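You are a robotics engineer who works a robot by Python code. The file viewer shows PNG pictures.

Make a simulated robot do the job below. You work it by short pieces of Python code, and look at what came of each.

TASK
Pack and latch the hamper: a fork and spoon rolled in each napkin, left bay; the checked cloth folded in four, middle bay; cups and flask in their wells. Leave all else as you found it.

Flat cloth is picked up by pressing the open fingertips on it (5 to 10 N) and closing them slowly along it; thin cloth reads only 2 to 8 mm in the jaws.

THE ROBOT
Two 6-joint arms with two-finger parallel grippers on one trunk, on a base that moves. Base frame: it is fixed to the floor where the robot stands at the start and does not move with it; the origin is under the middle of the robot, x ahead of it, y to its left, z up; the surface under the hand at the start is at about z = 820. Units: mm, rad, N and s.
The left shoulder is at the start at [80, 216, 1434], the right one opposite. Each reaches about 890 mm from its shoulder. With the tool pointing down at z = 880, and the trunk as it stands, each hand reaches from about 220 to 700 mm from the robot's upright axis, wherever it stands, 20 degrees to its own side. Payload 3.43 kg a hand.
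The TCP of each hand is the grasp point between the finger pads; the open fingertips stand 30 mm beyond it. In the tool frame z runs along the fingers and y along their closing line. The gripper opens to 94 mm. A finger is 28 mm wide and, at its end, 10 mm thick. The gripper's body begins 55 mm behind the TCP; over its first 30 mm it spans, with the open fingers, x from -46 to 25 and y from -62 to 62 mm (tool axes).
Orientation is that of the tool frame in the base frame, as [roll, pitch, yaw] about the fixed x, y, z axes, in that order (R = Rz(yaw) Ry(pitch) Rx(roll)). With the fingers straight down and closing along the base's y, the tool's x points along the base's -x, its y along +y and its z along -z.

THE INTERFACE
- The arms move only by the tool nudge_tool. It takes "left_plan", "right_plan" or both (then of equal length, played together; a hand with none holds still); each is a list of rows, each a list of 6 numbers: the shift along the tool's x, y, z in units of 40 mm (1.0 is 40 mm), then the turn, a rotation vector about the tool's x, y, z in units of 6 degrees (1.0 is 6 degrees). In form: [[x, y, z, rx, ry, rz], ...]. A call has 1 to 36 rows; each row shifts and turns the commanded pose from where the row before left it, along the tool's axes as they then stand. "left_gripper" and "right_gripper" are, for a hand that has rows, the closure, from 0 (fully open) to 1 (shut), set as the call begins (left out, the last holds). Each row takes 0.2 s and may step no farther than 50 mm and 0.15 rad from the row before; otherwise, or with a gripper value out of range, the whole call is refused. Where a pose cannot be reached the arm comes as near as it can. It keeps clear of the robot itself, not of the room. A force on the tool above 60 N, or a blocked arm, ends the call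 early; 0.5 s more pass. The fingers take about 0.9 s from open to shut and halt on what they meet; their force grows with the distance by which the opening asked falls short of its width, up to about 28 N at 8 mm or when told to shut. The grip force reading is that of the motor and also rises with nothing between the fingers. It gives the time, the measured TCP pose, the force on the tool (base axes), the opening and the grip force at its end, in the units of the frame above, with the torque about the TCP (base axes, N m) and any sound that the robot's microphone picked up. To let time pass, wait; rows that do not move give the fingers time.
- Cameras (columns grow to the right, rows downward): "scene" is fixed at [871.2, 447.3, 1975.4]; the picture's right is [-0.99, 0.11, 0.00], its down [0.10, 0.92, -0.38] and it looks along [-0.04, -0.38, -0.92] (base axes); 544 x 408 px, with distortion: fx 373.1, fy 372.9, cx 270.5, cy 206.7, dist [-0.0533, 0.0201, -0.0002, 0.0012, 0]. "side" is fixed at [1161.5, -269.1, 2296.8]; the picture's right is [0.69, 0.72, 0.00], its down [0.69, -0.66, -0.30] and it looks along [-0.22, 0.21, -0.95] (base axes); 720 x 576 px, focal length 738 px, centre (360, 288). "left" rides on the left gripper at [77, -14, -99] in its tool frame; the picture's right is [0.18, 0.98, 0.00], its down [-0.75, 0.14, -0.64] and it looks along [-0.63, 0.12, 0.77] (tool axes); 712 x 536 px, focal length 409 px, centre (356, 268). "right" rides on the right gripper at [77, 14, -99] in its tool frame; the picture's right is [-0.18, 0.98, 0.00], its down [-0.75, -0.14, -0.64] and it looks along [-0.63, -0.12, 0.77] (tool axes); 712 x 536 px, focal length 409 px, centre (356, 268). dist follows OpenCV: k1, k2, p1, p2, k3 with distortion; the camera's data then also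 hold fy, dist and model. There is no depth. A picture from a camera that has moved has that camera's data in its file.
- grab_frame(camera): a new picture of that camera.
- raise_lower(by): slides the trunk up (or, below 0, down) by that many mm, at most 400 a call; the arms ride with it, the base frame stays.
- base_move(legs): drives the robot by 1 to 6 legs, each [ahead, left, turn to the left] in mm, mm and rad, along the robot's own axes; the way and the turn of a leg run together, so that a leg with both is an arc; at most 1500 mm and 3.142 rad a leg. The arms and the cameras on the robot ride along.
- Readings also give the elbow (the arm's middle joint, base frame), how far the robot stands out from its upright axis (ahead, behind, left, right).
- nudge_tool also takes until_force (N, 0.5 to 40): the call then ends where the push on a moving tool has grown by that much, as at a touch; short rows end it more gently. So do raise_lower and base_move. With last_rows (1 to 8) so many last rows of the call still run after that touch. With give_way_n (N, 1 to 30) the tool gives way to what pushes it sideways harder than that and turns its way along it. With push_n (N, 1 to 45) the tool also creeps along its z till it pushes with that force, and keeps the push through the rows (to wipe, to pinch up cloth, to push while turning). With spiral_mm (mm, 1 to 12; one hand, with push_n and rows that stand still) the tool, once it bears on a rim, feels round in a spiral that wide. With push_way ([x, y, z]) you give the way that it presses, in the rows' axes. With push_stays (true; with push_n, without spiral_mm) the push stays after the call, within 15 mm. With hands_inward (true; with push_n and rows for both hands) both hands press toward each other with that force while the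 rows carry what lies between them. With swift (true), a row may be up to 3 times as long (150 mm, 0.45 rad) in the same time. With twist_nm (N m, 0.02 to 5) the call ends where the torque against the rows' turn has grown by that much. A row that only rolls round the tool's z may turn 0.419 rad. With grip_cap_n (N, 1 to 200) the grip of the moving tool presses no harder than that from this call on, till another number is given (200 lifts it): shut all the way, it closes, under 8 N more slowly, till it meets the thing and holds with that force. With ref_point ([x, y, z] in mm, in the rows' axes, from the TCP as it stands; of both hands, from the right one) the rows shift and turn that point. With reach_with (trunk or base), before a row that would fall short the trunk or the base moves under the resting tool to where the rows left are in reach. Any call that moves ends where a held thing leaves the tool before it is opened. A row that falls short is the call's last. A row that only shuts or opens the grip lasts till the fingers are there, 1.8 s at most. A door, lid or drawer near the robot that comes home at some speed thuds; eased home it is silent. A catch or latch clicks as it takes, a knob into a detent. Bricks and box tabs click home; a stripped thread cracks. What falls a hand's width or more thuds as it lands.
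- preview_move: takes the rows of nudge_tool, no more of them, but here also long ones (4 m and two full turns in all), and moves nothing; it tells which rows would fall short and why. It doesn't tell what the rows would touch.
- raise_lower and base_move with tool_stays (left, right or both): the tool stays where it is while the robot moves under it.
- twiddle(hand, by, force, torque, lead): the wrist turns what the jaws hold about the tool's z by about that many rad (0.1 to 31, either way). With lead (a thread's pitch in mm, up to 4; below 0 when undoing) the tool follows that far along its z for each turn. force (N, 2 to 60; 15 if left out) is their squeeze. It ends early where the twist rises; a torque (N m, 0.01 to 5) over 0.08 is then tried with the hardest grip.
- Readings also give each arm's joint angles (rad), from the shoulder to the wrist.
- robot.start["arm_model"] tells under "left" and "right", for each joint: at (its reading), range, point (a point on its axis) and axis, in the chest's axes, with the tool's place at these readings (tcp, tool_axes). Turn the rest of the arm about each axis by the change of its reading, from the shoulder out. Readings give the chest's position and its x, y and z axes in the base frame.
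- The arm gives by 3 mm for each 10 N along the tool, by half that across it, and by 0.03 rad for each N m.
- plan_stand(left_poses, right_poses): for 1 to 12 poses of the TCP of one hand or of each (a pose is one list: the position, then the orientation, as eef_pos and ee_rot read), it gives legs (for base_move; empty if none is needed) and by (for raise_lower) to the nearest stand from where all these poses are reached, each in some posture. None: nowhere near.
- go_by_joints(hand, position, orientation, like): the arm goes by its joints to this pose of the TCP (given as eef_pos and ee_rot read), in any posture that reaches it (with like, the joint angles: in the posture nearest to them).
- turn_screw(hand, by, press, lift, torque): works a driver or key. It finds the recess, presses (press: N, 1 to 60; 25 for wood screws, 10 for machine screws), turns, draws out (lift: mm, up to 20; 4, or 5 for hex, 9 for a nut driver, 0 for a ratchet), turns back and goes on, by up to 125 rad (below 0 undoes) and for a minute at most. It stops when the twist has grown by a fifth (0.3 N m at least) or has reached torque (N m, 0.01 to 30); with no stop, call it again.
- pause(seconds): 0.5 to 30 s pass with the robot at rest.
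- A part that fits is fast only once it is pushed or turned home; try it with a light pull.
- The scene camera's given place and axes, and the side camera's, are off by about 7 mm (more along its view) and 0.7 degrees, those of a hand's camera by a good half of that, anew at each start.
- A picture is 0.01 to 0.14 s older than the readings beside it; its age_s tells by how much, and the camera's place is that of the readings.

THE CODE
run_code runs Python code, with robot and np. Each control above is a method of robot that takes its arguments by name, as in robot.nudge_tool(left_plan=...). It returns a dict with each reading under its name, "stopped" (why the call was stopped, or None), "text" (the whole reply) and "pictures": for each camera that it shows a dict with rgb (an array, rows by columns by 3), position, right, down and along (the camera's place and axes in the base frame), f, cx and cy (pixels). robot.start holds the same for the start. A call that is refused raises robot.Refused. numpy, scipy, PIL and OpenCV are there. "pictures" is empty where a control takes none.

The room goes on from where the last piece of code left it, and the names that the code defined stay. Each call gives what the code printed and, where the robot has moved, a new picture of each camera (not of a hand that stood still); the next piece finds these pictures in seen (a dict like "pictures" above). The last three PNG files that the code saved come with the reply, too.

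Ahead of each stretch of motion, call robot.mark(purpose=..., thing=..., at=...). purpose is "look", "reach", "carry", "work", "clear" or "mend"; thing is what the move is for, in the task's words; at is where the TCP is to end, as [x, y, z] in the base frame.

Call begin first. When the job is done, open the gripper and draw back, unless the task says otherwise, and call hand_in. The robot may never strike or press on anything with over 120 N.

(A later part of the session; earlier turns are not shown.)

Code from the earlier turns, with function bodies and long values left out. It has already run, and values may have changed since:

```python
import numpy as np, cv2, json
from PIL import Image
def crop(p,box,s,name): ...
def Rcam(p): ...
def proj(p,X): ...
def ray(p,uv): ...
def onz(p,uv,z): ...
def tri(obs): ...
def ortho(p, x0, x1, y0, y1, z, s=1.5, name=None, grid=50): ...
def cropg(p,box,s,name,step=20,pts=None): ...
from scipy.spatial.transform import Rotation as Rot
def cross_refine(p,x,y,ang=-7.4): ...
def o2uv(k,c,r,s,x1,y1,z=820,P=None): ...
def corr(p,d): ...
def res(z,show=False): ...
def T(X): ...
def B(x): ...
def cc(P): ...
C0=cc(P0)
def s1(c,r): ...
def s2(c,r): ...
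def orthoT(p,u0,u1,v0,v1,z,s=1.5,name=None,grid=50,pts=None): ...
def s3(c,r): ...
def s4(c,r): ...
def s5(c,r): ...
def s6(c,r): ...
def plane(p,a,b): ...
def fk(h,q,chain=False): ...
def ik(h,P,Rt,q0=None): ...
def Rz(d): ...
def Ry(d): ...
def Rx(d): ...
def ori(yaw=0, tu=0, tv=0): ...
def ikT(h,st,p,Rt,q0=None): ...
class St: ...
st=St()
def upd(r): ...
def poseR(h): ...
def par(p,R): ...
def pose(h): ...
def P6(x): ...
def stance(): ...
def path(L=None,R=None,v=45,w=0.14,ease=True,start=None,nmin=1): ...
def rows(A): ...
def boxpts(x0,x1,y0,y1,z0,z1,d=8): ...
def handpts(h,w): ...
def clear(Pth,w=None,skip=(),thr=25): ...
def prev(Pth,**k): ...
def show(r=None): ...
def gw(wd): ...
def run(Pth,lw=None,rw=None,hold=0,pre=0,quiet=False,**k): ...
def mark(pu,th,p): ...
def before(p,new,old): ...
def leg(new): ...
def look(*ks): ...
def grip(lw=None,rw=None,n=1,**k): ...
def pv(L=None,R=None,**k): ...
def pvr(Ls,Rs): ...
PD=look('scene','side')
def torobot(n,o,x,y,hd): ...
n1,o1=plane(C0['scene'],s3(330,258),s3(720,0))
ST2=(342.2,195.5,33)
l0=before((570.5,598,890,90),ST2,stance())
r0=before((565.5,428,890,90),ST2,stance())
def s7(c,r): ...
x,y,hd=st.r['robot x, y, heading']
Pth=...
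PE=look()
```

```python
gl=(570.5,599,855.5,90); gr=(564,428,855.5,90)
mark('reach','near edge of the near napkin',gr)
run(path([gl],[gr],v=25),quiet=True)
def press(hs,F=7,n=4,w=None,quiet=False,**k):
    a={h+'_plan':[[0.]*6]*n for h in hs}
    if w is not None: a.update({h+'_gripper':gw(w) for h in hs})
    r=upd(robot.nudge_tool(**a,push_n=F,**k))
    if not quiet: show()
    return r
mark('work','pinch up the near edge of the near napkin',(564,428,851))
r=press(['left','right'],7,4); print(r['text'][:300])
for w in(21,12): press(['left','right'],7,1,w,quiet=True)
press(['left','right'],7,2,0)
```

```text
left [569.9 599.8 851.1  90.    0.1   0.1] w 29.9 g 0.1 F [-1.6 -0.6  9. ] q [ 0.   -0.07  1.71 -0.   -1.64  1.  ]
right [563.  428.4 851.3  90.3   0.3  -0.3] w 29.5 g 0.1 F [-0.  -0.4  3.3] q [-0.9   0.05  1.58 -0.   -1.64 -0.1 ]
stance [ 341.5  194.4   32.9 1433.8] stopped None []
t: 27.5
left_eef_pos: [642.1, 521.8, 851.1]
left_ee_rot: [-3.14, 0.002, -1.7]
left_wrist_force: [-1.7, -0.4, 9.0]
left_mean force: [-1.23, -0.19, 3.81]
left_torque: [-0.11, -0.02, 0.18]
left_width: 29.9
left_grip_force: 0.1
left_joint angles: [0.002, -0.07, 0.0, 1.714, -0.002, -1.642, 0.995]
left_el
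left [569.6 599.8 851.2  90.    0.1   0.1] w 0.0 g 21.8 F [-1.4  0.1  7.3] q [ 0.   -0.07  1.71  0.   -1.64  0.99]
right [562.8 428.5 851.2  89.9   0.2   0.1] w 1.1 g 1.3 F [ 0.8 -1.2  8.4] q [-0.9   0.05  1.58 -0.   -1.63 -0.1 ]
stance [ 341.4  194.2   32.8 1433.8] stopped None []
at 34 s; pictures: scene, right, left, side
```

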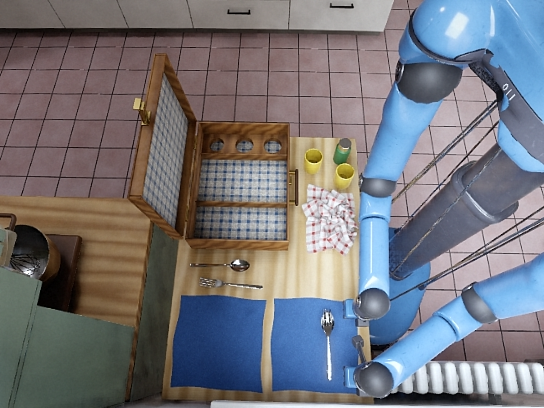

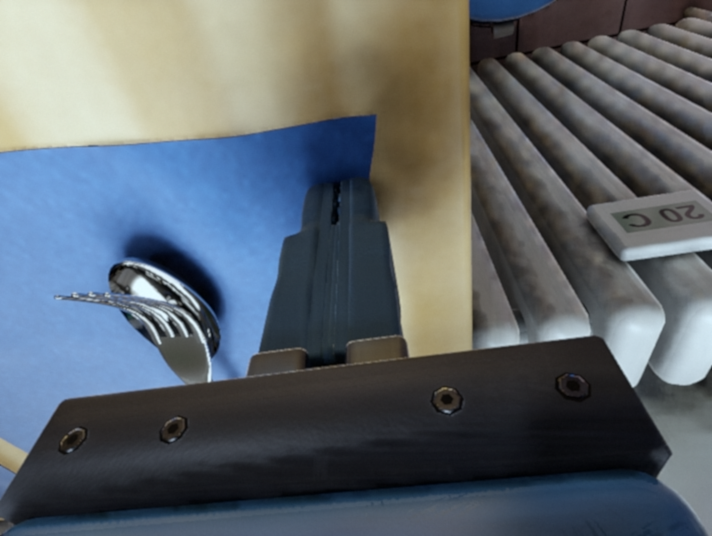

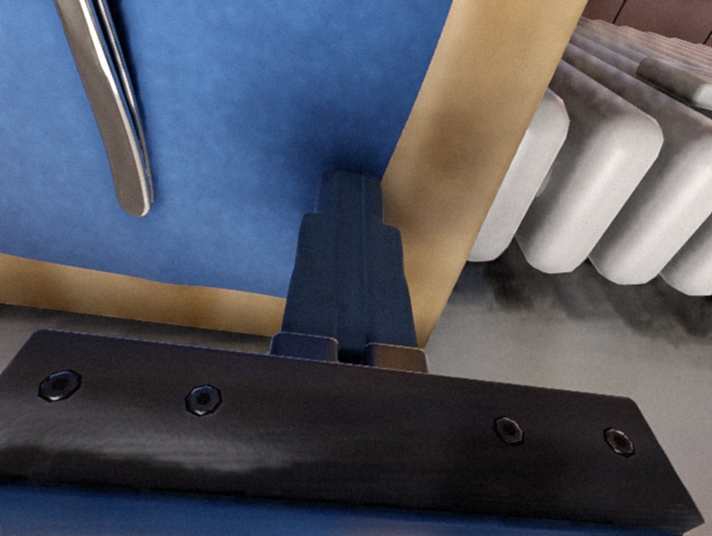

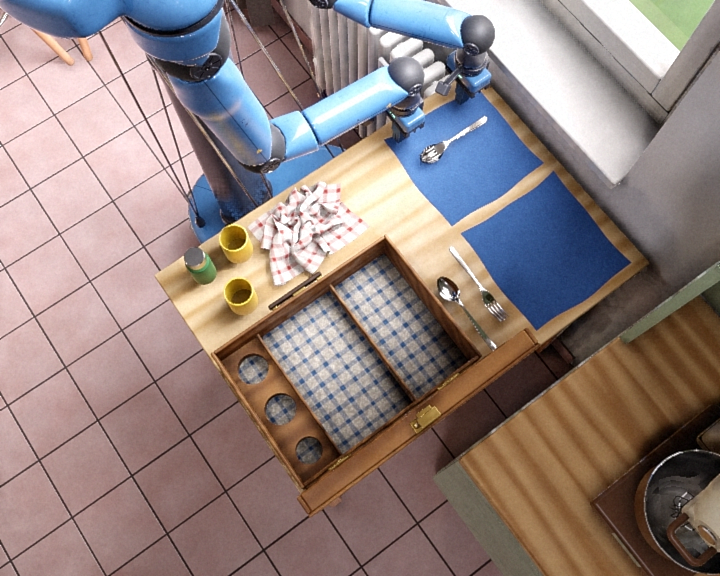

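```python
PF=look()
orthoT(PF['left'],520,680,520,680,821.5,5,'a.png',10)
orthoT(PF['right'],520,680,360,520,821.5,5,'b.png',10)
a=orthoT(PF['side'],500,850,360,680,821.5,3); b=orthoT(PE['side'],500,850,360,680,821.5,3)
Image.fromarray(np.hstack([b,a])).resize((1500,820)).save('c.png')
print(st.r['text'])
```

```text
t: 34.4
left_eef_pos: [641.8, 521.8, 851.2]
left_ee_rot: [-3.14, 0.002, -1.7]
left_wrist_force: [-1.4, 0.3, 7.3]
left_mean force: [-1.79, -0.22, 6.59]
left_torque: [0.05, -0.03, 0.14]
left_width: 0.0
left_grip_force: 21.8
left_joint angles: [0.003, -0.07, 0.0, 1.714, 0.0, -1.642, 0.993]
left_elbow: [354.0, 384.0, 1070.0]
right_eef_pos: [613.1, 352.8, 851.2]
right_ee_rot: [-3.138, 0.002, -1.702]
right_wrist_force: [0.6, -1.3, 8.4]
right_mean force: [0.06, -1.54, 7.39]
right_torque: [0.06, -0.05, -0.01]
right_width: 1.1
right_grip_force: 1.3
right_joint angles: [-0.901, 0.047, 0.0, 1.585, -0.002, -1.63, -0.096]
right_elbow: [541.0, 42.0, 1074.0]
left joints allow a turn about the tool's z of: [4.014, -1.92]
right joints allow a turn about the tool's z of: [2.967, -2.793]
trunk travel left (down, up): [-765.0, 75.0]
robot x, y, heading: [368.2, 151.1, 0.443]
stands out: [460.0, 370.0, 380.0, 340.0]
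chest position: [363.5, 148.8, 1433.8]
chest axes: [[0.903, 0.4297, 0.001], [-0.4297, 0.903, 0.0004], [-0.0007, -0.0008, 1.0]]
at 34 s; pictures: a.png, b.png, c.png
```

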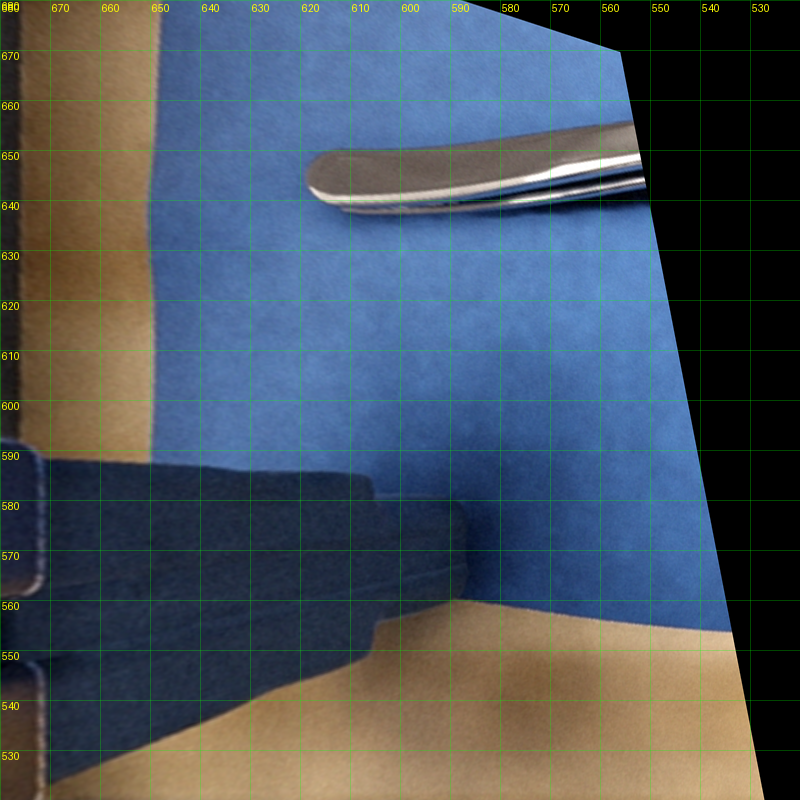

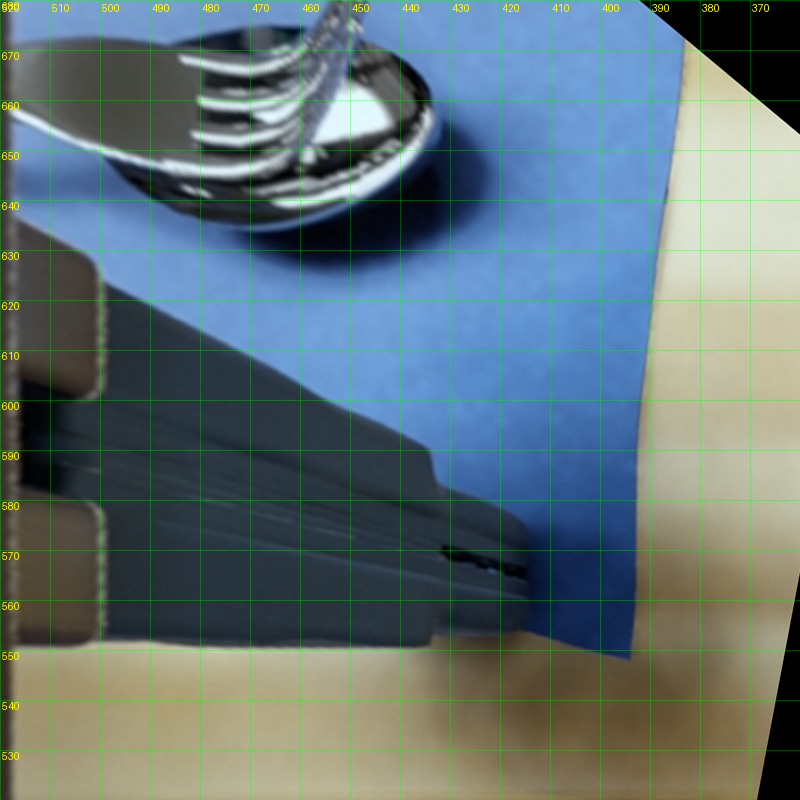

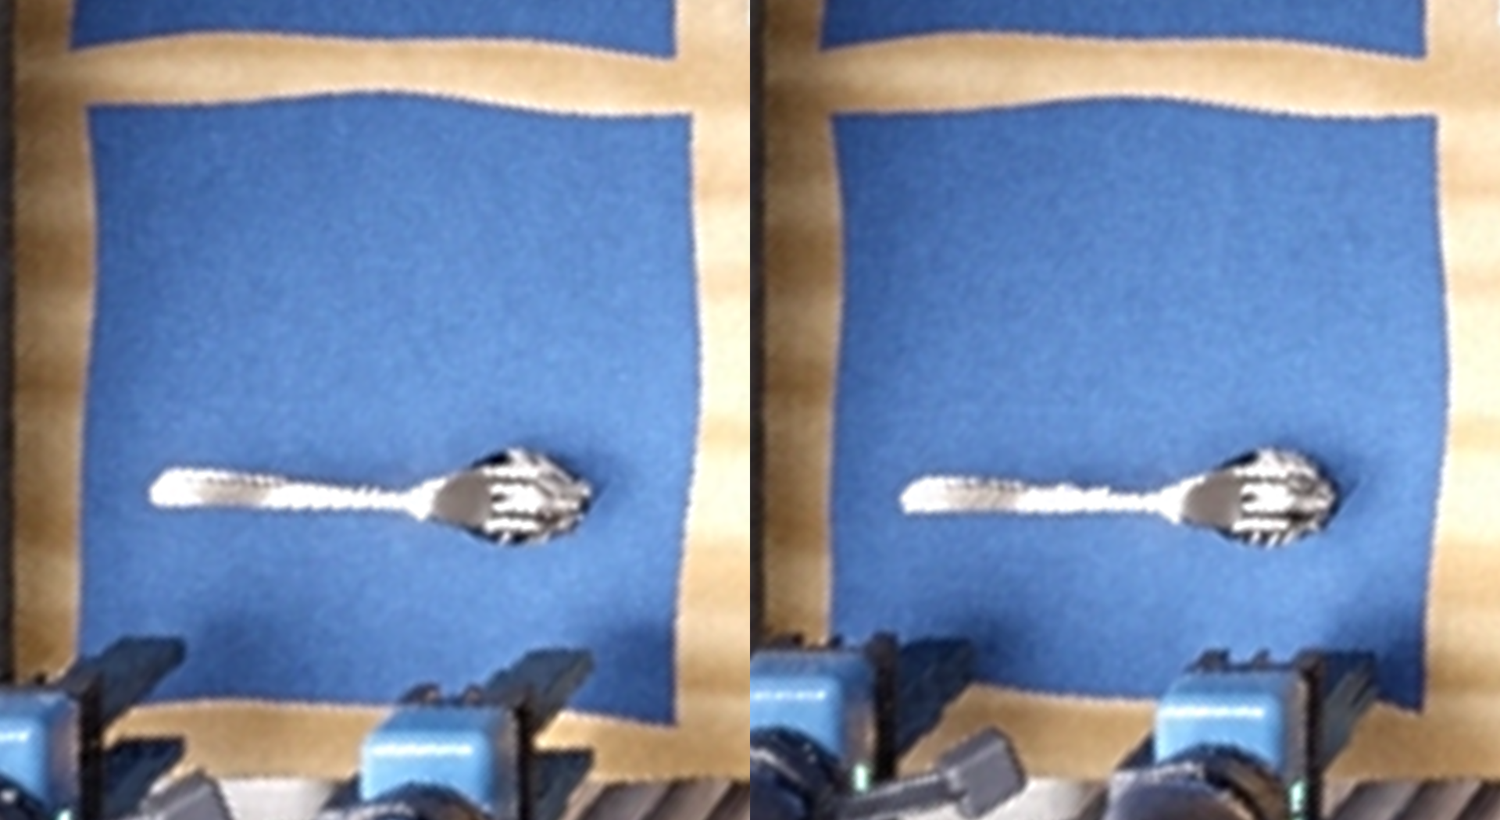

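```python
mark('mend','pinch the near edge of the near napkin again, wider',(582,414,851))
pl,pr=pose('left'),pose('right')
run(path([(pl[0]+1,pl[1],860,90)],[(pr[0]+1,pr[1]-1,860,90)],ease=False),quiet=True)
run(path([(585,599,860,90),(586,599,855,90)],[(580,415,860,90),(581,414,855,90)],v=8,ease=False),lw=60,rw=60,quiet=True)
press(['left','right'],8,4)
ims=[]
def snap(box=(180,60,540,300)):
    P=look('left','right'); return np.vstack([P[h]['rgb'][box[1]:box[3],box[0]:box[2]] for h in('left','right')])
ims.append(snap())
for w in(55,50,45,40,35,30):
    r=press(['left','right'],8,1,w,quiet=True); print(w,r['t'],r['left_width'],r['right_width'],r['left_grip_force'],r['right_grip_force'],r['left_wrist_force'][2],r['right_wrist_force'][2])
    if w in(50,40,30): ims.append(snap())
Image.fromarray(np.hstack(ims)).save('a.png')
```

```text
left [586.3 598.8 851.1  90.   -0.1   0. ] w 59.8 g 0.6 F [-1.5 -0.4  6.5] q [-0.03 -0.03  1.67  0.   -1.64  1.02]
right [580.6 413.5 851.3  90.4  -0.2  -0. ] w 59.8 g 0.1 F [-1.5 -0.7  7.5] q [-0.84  0.01  1.63  0.   -1.64 -0.16]
stance [ 341.6  194.7   32.8 1433.8] stopped None []
55 38.1 54.0 54.0 0.3 0.8 6.4 10.3
50 39.0 49.0 49.3 0.3 0.5 9.4 8.7
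45 39.8 44.3 44.6 0.5 0.8 7.8 8.2
40 40.7 39.6 40.0 0.9 1.1 8.0 8.2
35 41.5 34.6 34.2 0.3 0.4 8.0 8.0
30 42.5 29.9 29.5 0.5 0.7 8.3 7.4
at 43 s; pictures: scene, right, left, side, a.png
```

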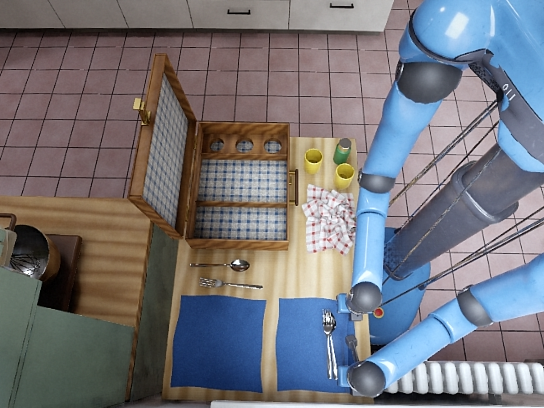

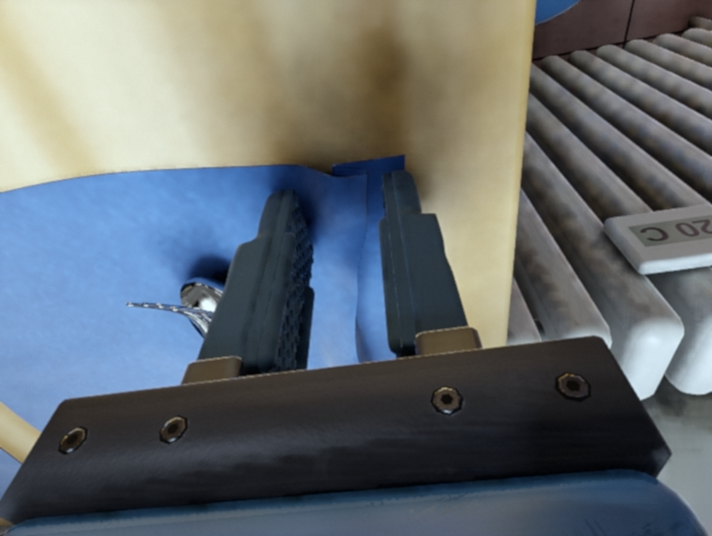

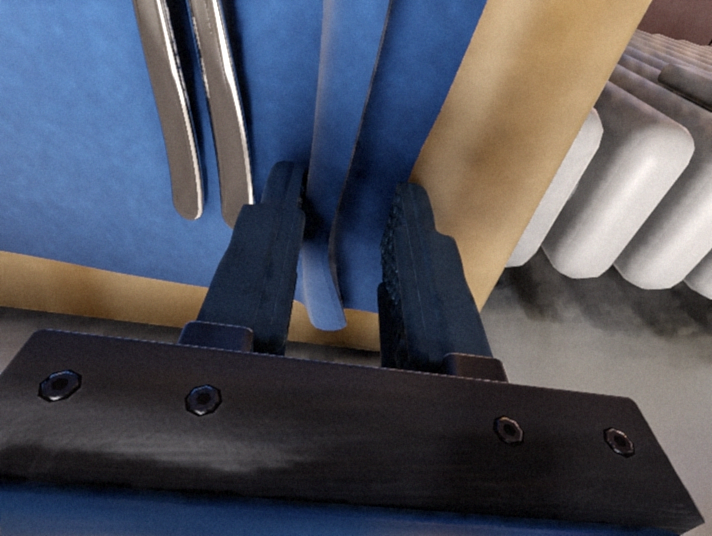

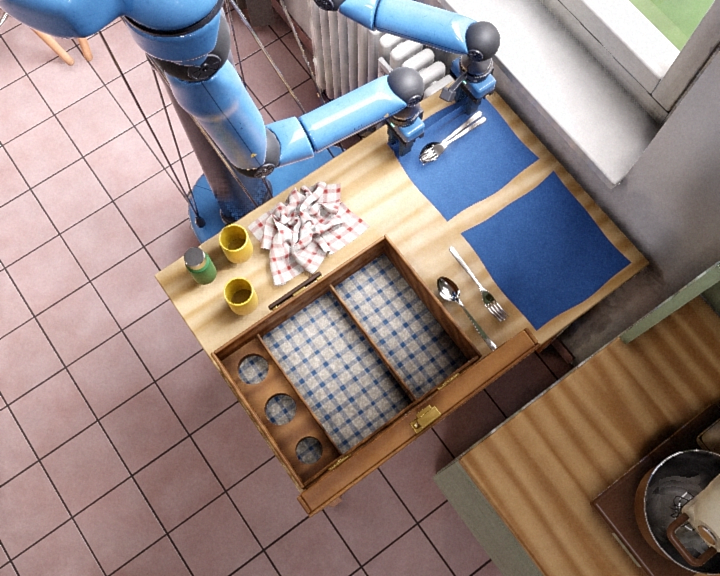

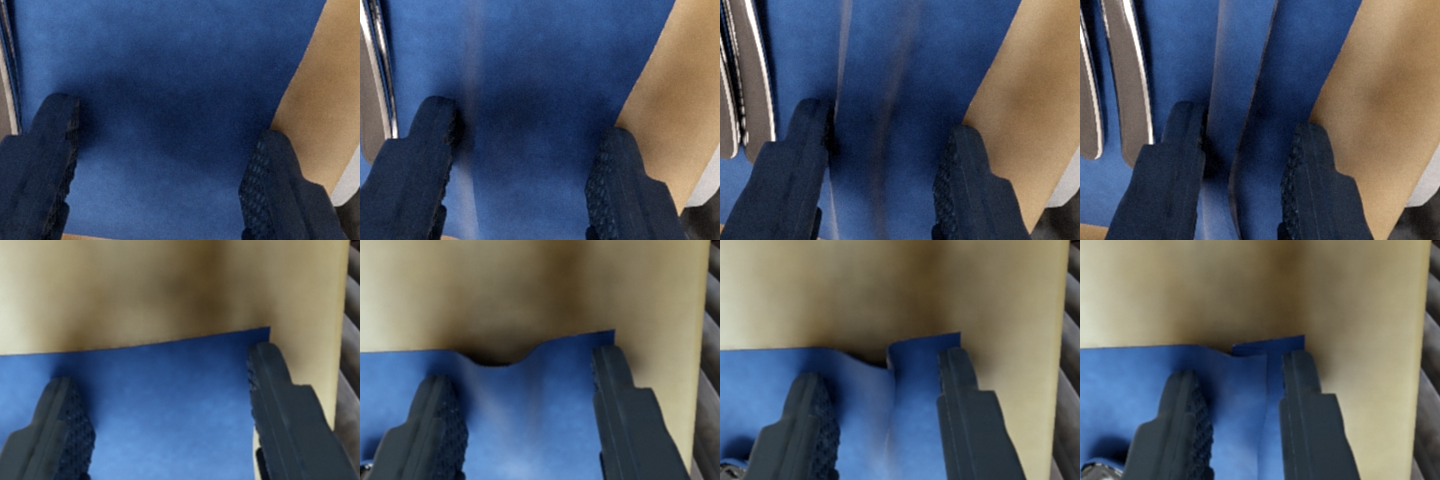

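```python
for w in(22,14): press(['left','right'],7,1,w,quiet=True)
press(['left','right'],6,3,0)
PG=look()
orthoT(PG['side'],500,850,360,680,825,3,'a.png',20)
orthoT(PG['scene'],500,850,360,680,825,3,'b.png',20)
```

```text
left [586.4 598.1 851.2  89.8  -0.    0.1] w 4.0 g 3.6 F [-0.6 -1.2  5.7] q [-0.03 -0.04  1.68 -0.   -1.64  1.02]
right [581.  414.4 851.2  90.4  -0.3   0.1] w 2.5 g 28.1 F [-1.3  0.8  7.7] q [-0.84  0.01  1.62  0.   -1.64 -0.16]
stance [ 341.7  194.8   32.8 1433.7] stopped None []
at 51 s; pictures: scene, right, left, side, a.png, b.png
```

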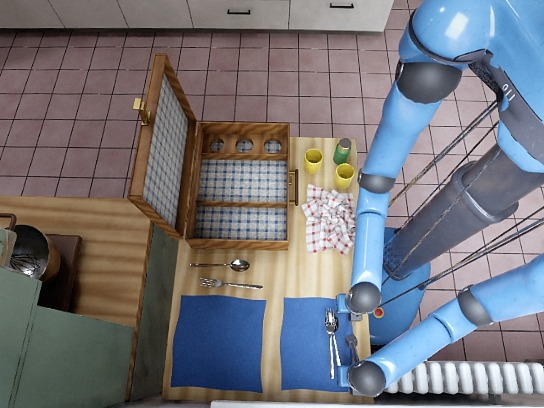

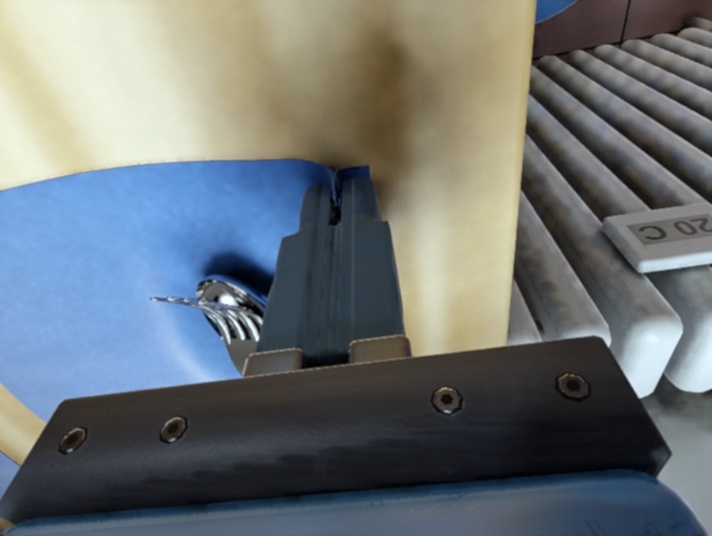

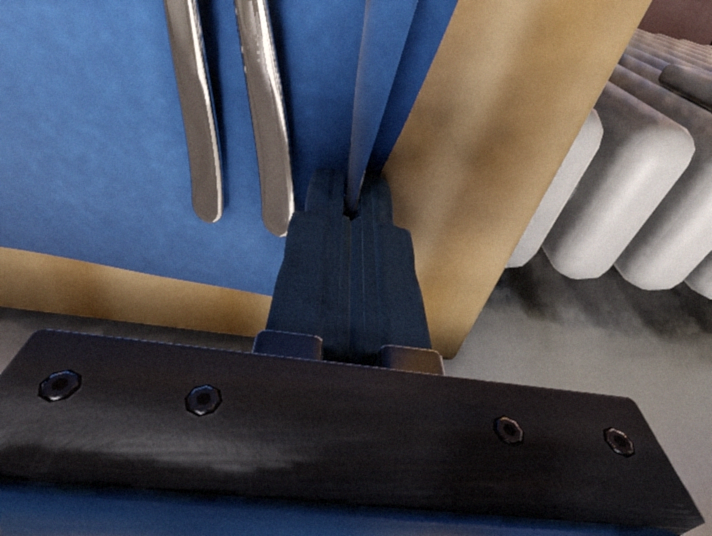

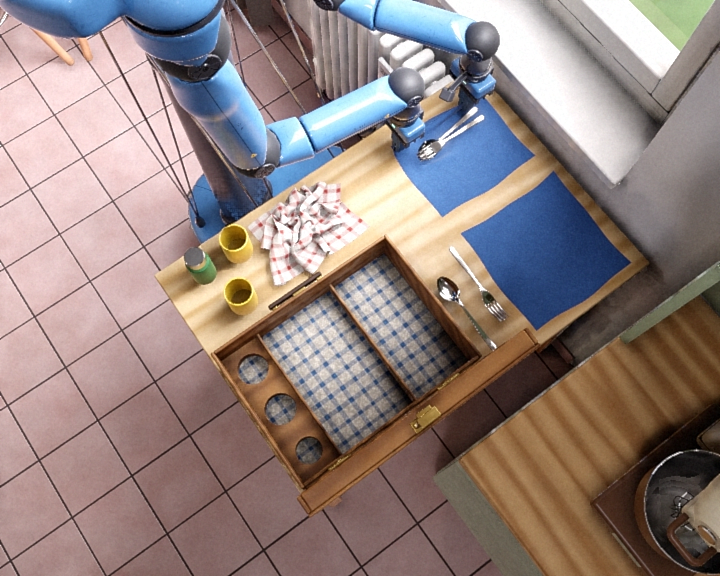

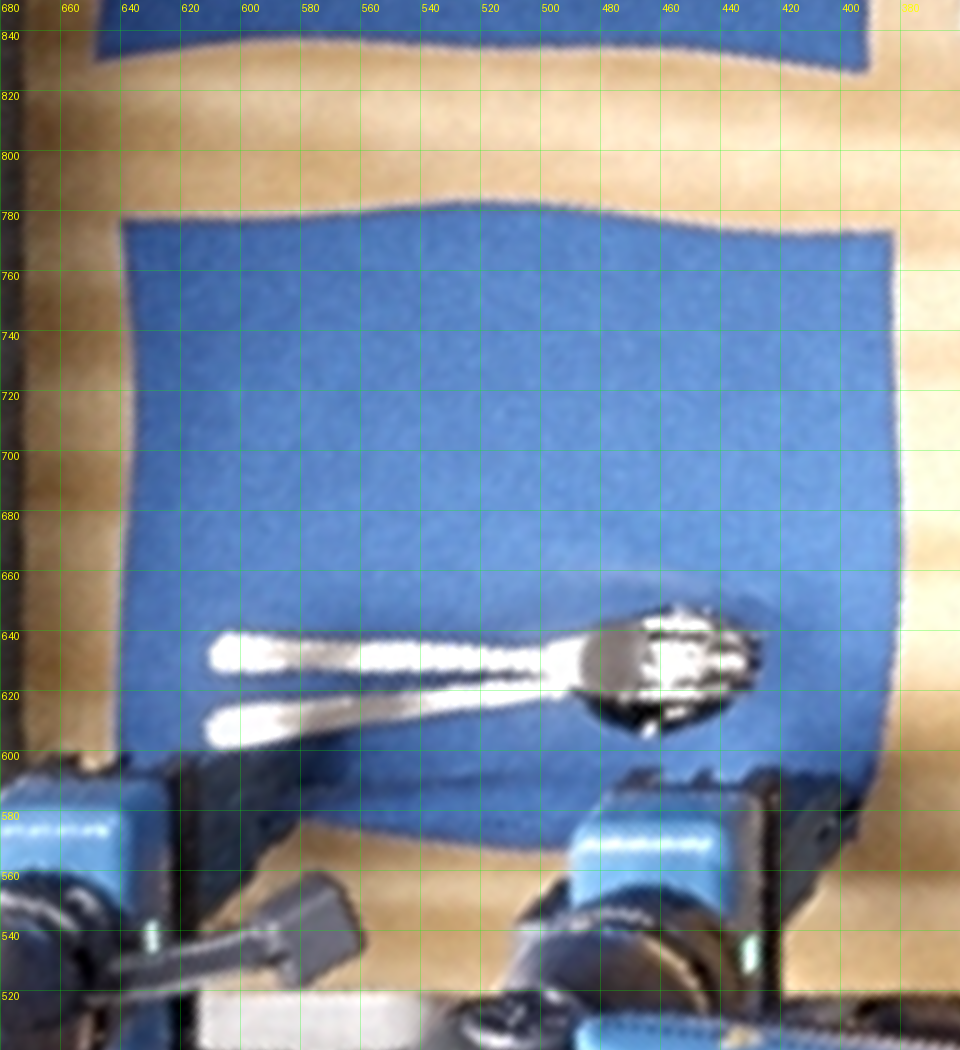

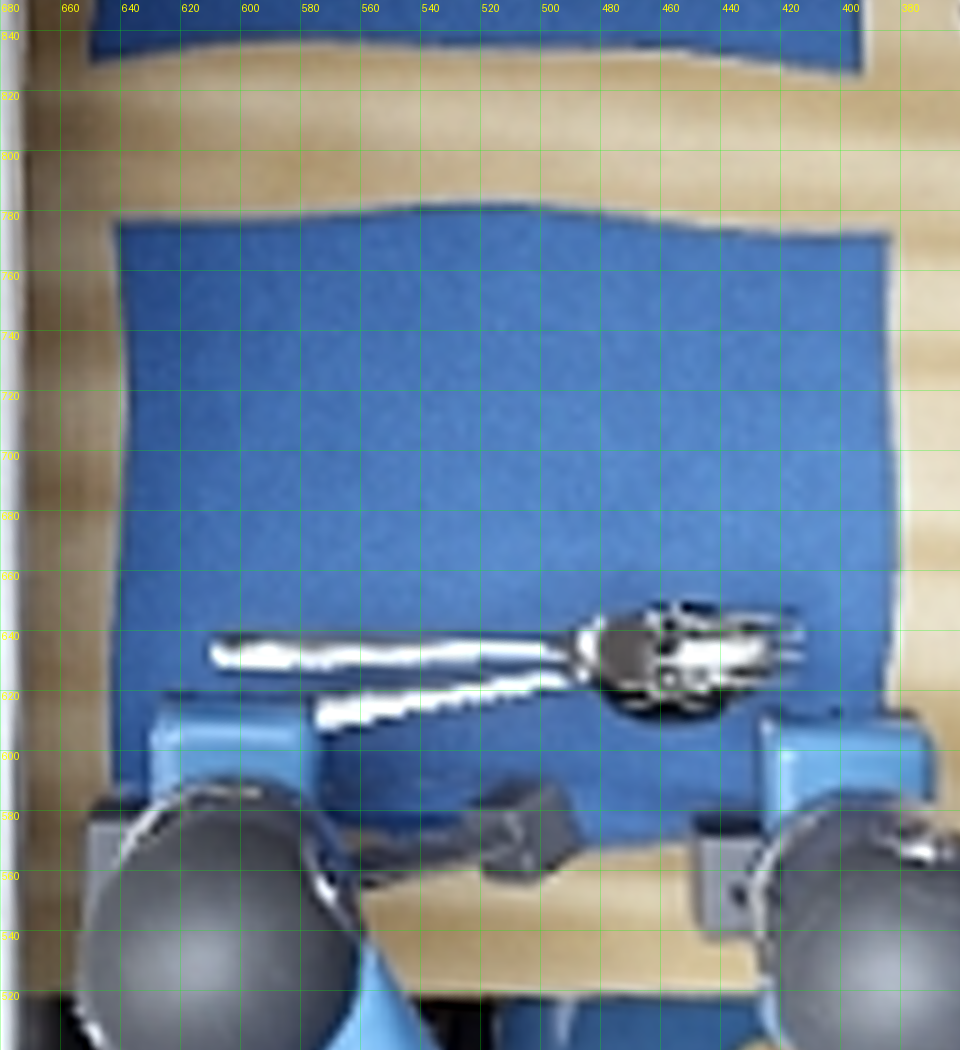

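```python
def tip(u,v,h,yaw=90,tu=0,tv=0):
    z=ori(yaw,tu,tv)[:,2]; return np.r_[np.array([u,v,821+h])-30*z,yaw,tu,tv]
L=[tip(587,598,10,90,-2),tip(597,598,28,90,-10),tip(616,598,37,90,-20),tip(632,598,33,90,-27)]
R=[tip(582,414.4,12,90,-2),tip(592,415,36,90,-10),tip(612,416,51,90,-20),tip(633,416,50,90,-27)]
Pth=path(L,R,v=12,w=.07); prev(Pth,thr=14)
```

```text
rows 10 | every row is in reach
clear {('left', 'finger', 'table'): (1, 0), ('left', 'finger', 'radiator'): (11, 0), ('right', 'finger', 'table'): (1, 0), 'hands': (34, 0)}
at 51 s; pictures: scene, side
```

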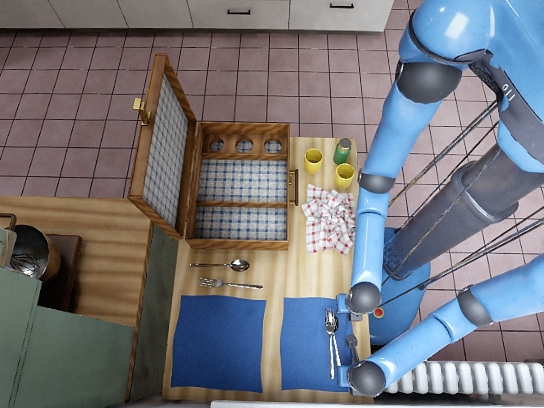

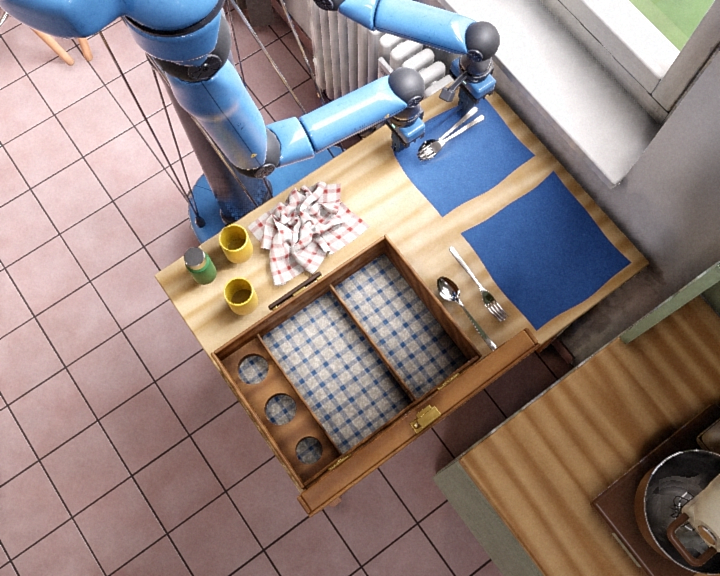

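```python
mark('work','fold the near edge of the napkin over fork and spoon',R[-1])
run(Pth,lw=0,rw=0,pre=1)
PH=look()
orthoT(PH['side'],500,850,360,680,840,3,'a.png',20)
orthoT(PH['scene'],500,850,360,680,840,3,'b.png',20)
```

```text
left [645.6 599.3 877.9  90.2 -27.   -0.4] w 2.2 g 28.6 F [-2.3 -1.1  0.5] q [-0.19  0.37  1.17 -0.18 -1.97  1.16]
right [646.7 415.4 895.   89.5 -26.9  -0.1] w 2.2 g 27.7 F [-2.4  1.9  0.3] q [-0.46  0.17  1.5   0.42 -1.9  -0.44]
stance [ 342.6  195.5   32.8 1433.7] stopped None []
at 53 s; pictures: scene, right, left, side, a.png, b.png
```

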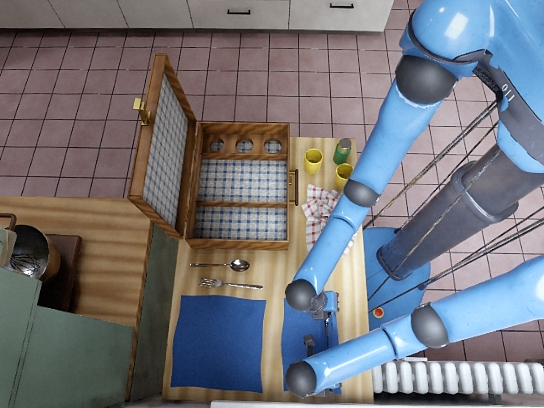

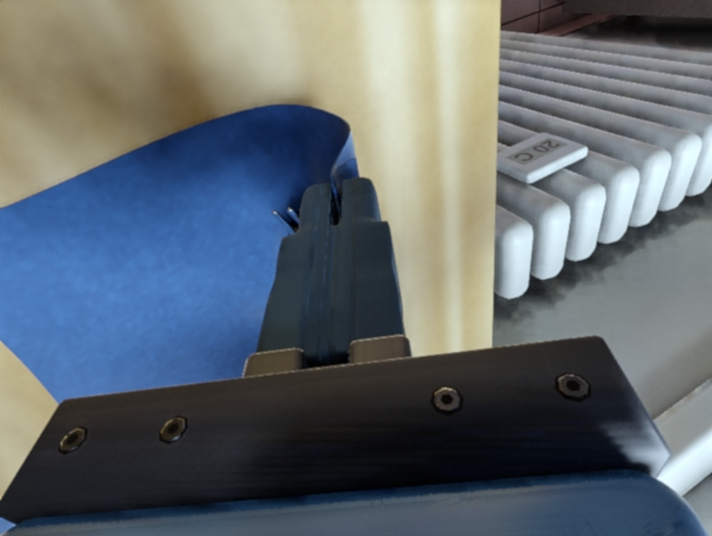

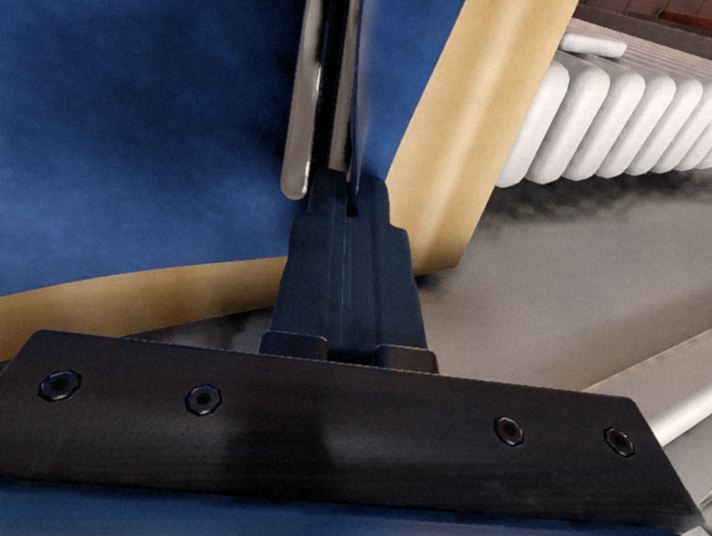

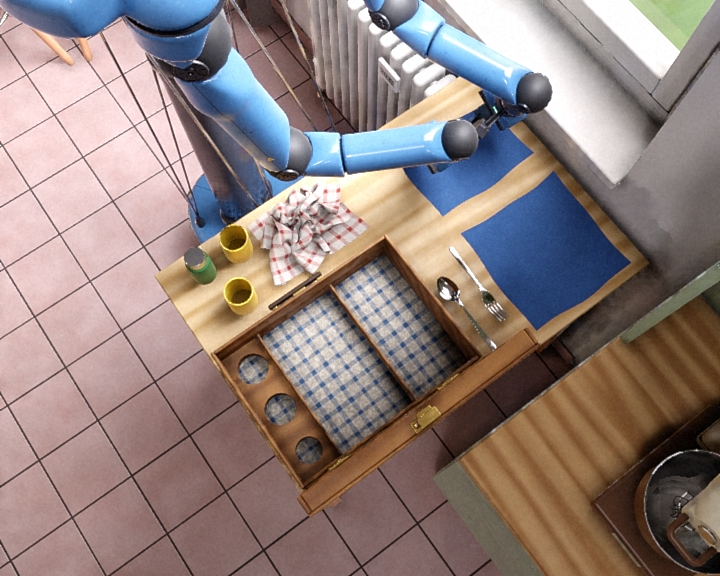

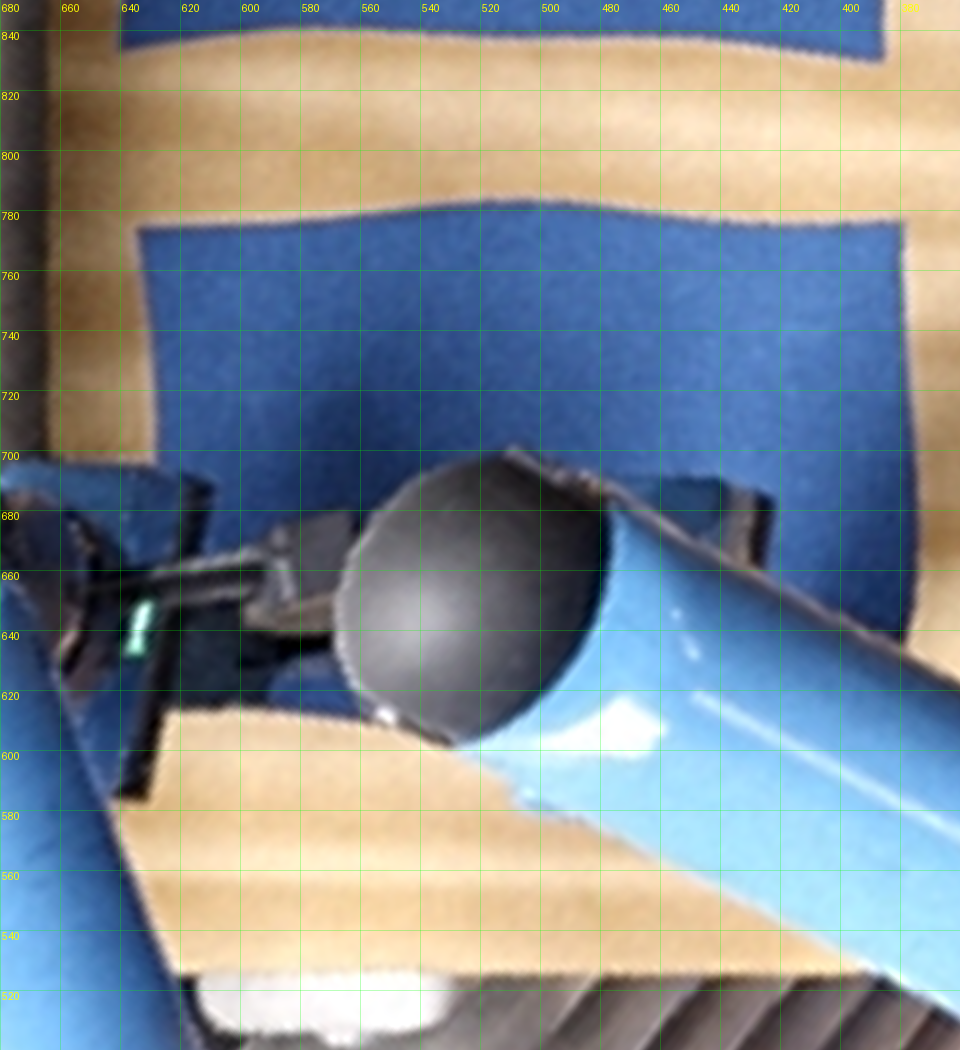

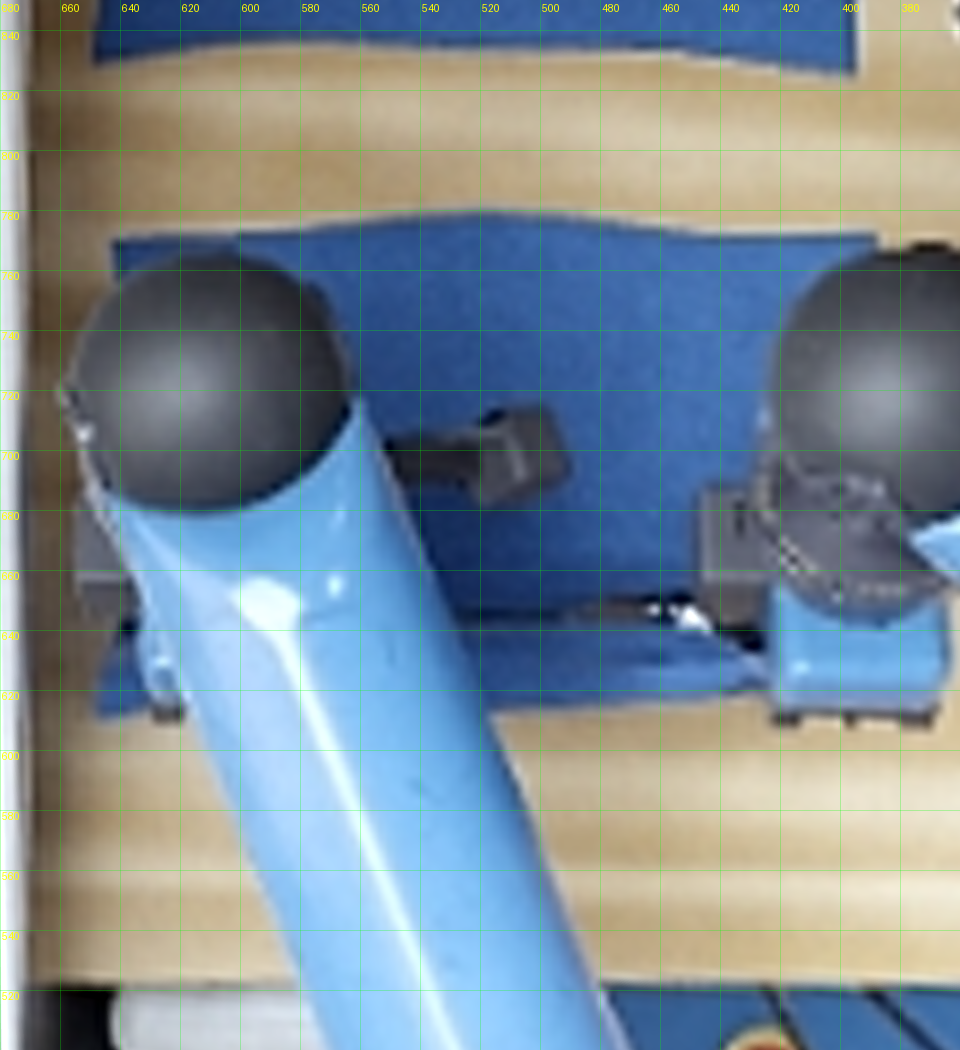

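```python
def onv(p,uv,v):
    o=T(p['position']); d=T(ray(p,uv)); return o+d*(v-o[1])/d[1]
def onu(p,uv,u):
    o=T(p['position']); d=T(ray(p,uv)); return o+d*(u-o[0])/d[0]
def onh(p,uv,z): return T(onz(p,uv,z))
for uv in[(276,213),(290,210)]: print('tine',[np.round(onv(PH['right'],uv,v)) for v in(415,422,430)])
for uv in[(100,175),(200,125),(250,108),(290,104),(325,110),(348,125),(355,160)]: print('edge',uv,np.round(onv(PH['right'],uv,385)),np.round(onv(PH['right'],uv,392)))
for uv in[(294,190),(313,10),(340,160),(345,10)]: print('handle',np.round(onh(PH['left'],uv,826)),np.round(onh(PH['left'],uv,834)))
def bright(p,g=0.6):
    im=p['rgb'] if isinstance(p,dict) else p
    return (255*(im/255.)**g).astype(np.uint8)
cropg(bright(PH['right']),(180,60,460,300),4,'a.png')
cropg(bright(PH['left']),(220,0,500,260),4,'b.png')
```

```text
tine [array([656., 415., 846.]), array([654., 422., 833.]), array([652., 430., 819.])]
tine [array([650., 415., 848.]), array([648., 422., 836.]), array([646., 430., 821.])]
edge (100, 175) [707. 385. 825.] [711. 392. 801.]
edge (200, 125) [667. 385. 807.] [665. 392. 781.]
edge (250, 108) [645. 385. 808.] [640. 392. 782.]
edge (290, 104) [631. 385. 822.] [625. 392. 798.]
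edge (325, 110) [624. 385. 843.] [617. 392. 822.]
edge (348, 125) [625. 385. 865.] [618. 392. 847.]
edge (355, 160) [636. 385. 891.] [630. 392. 876.]
handle [642. 606. 826.] [645. 602. 834.]
handle [642. 544. 826.] [646. 543. 834.]
handle [624. 594. 826.] [628. 590. 834.]
handle [631. 543. 826.] [636. 542. 834.]
at 53 s; pictures: a.png, b.png
```

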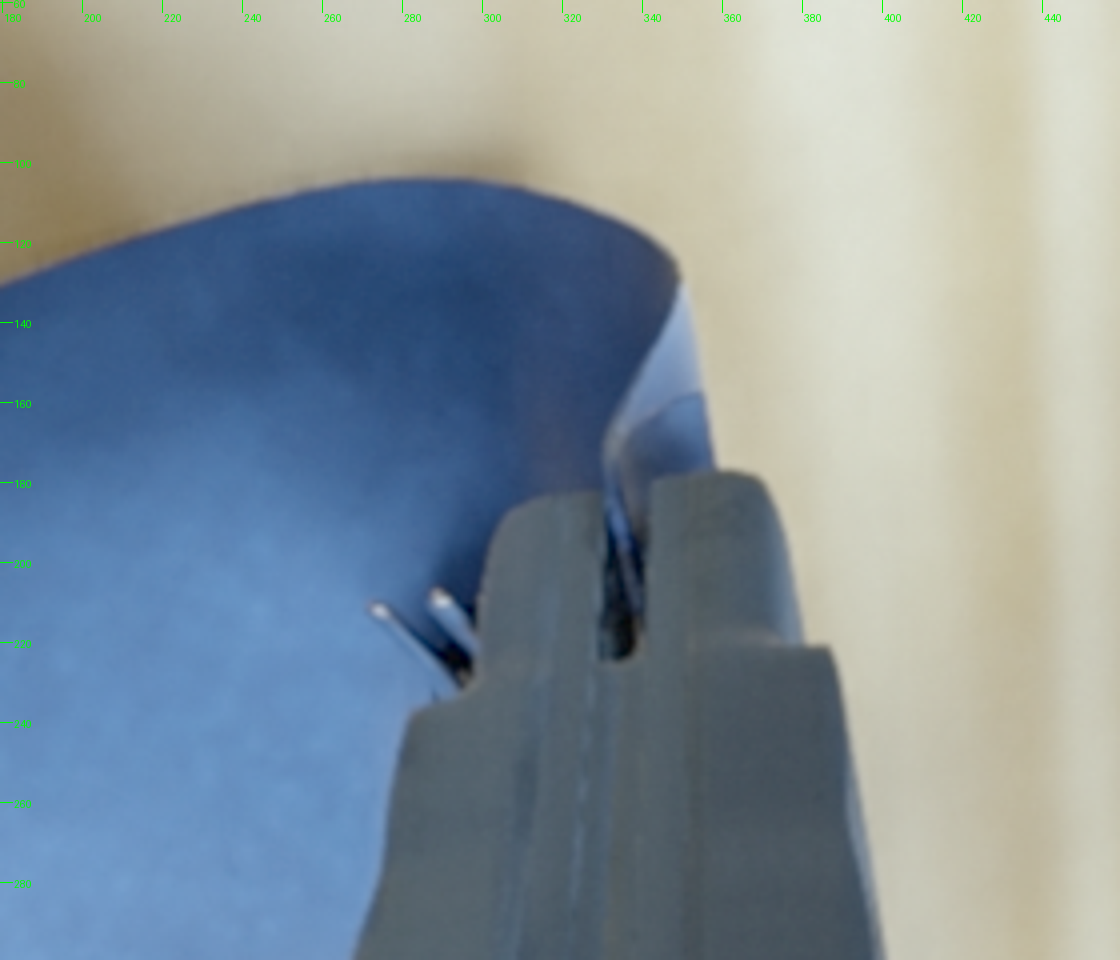

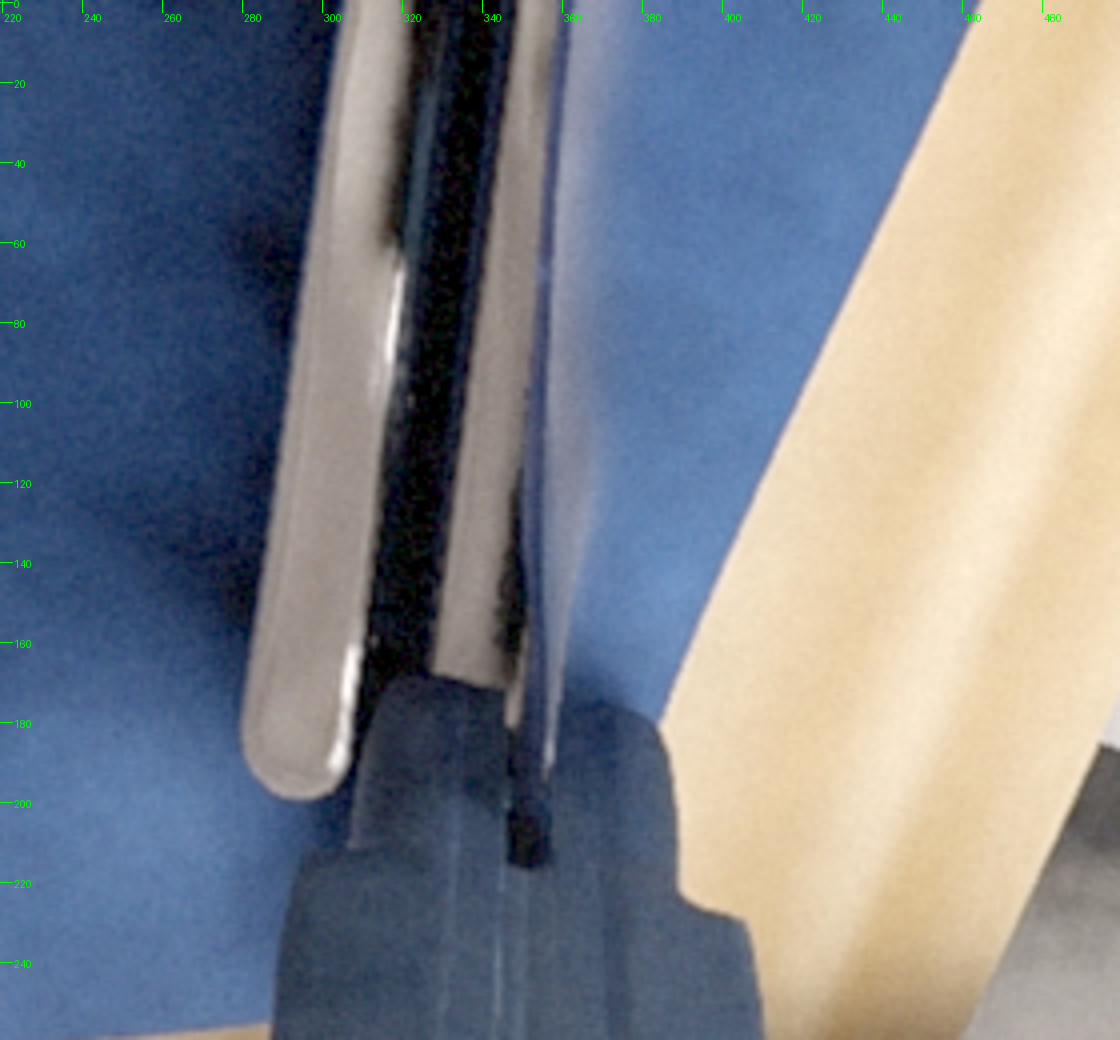

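```python
L=[tip(643,598,29,90,-28),tip(652,598,21,90,-29)]
R=[tip(645,416,49,90,-28),tip(657,416,42,90,-29)]
mark('work','fold the near edge of the napkin over fork and spoon',R[-1])
Pth=path(L,R,v=8,w=.07); print(robot.preview_move(**{h+'_plan':rows(A) for h,A in Pth.items()})['text'])
run(Pth,quiet=True)
i1=snap((200,40,500,300))
grip(lw=22,rw=22)
i2=snap((200,40,500,300))
Image.fromarray(bright(np.hstack([i1,i2]))).resize((1320,1144),Image.BICUBIC).save('a.png')
```

```text
every row is in reach
left [666.5 597.8 868.2  90.  -29.2   0.1] w 22.0 g 0.0 F [-1.7 -0.4  0.8] q [-0.22  0.47  0.97 -0.18 -1.91  1.19]
right [671.2 415.9 888.9  90.3 -28.9   0.1] w 22.3 g 0.0 F [-2.   1.9 -0.1] q [-0.4   0.22  1.41  0.44 -1.9  -0.52]
stance [ 342.3  195.5   32.8 1433.7] stopped None []
at 56 s; pictures: scene, right, left, side, a.png
```

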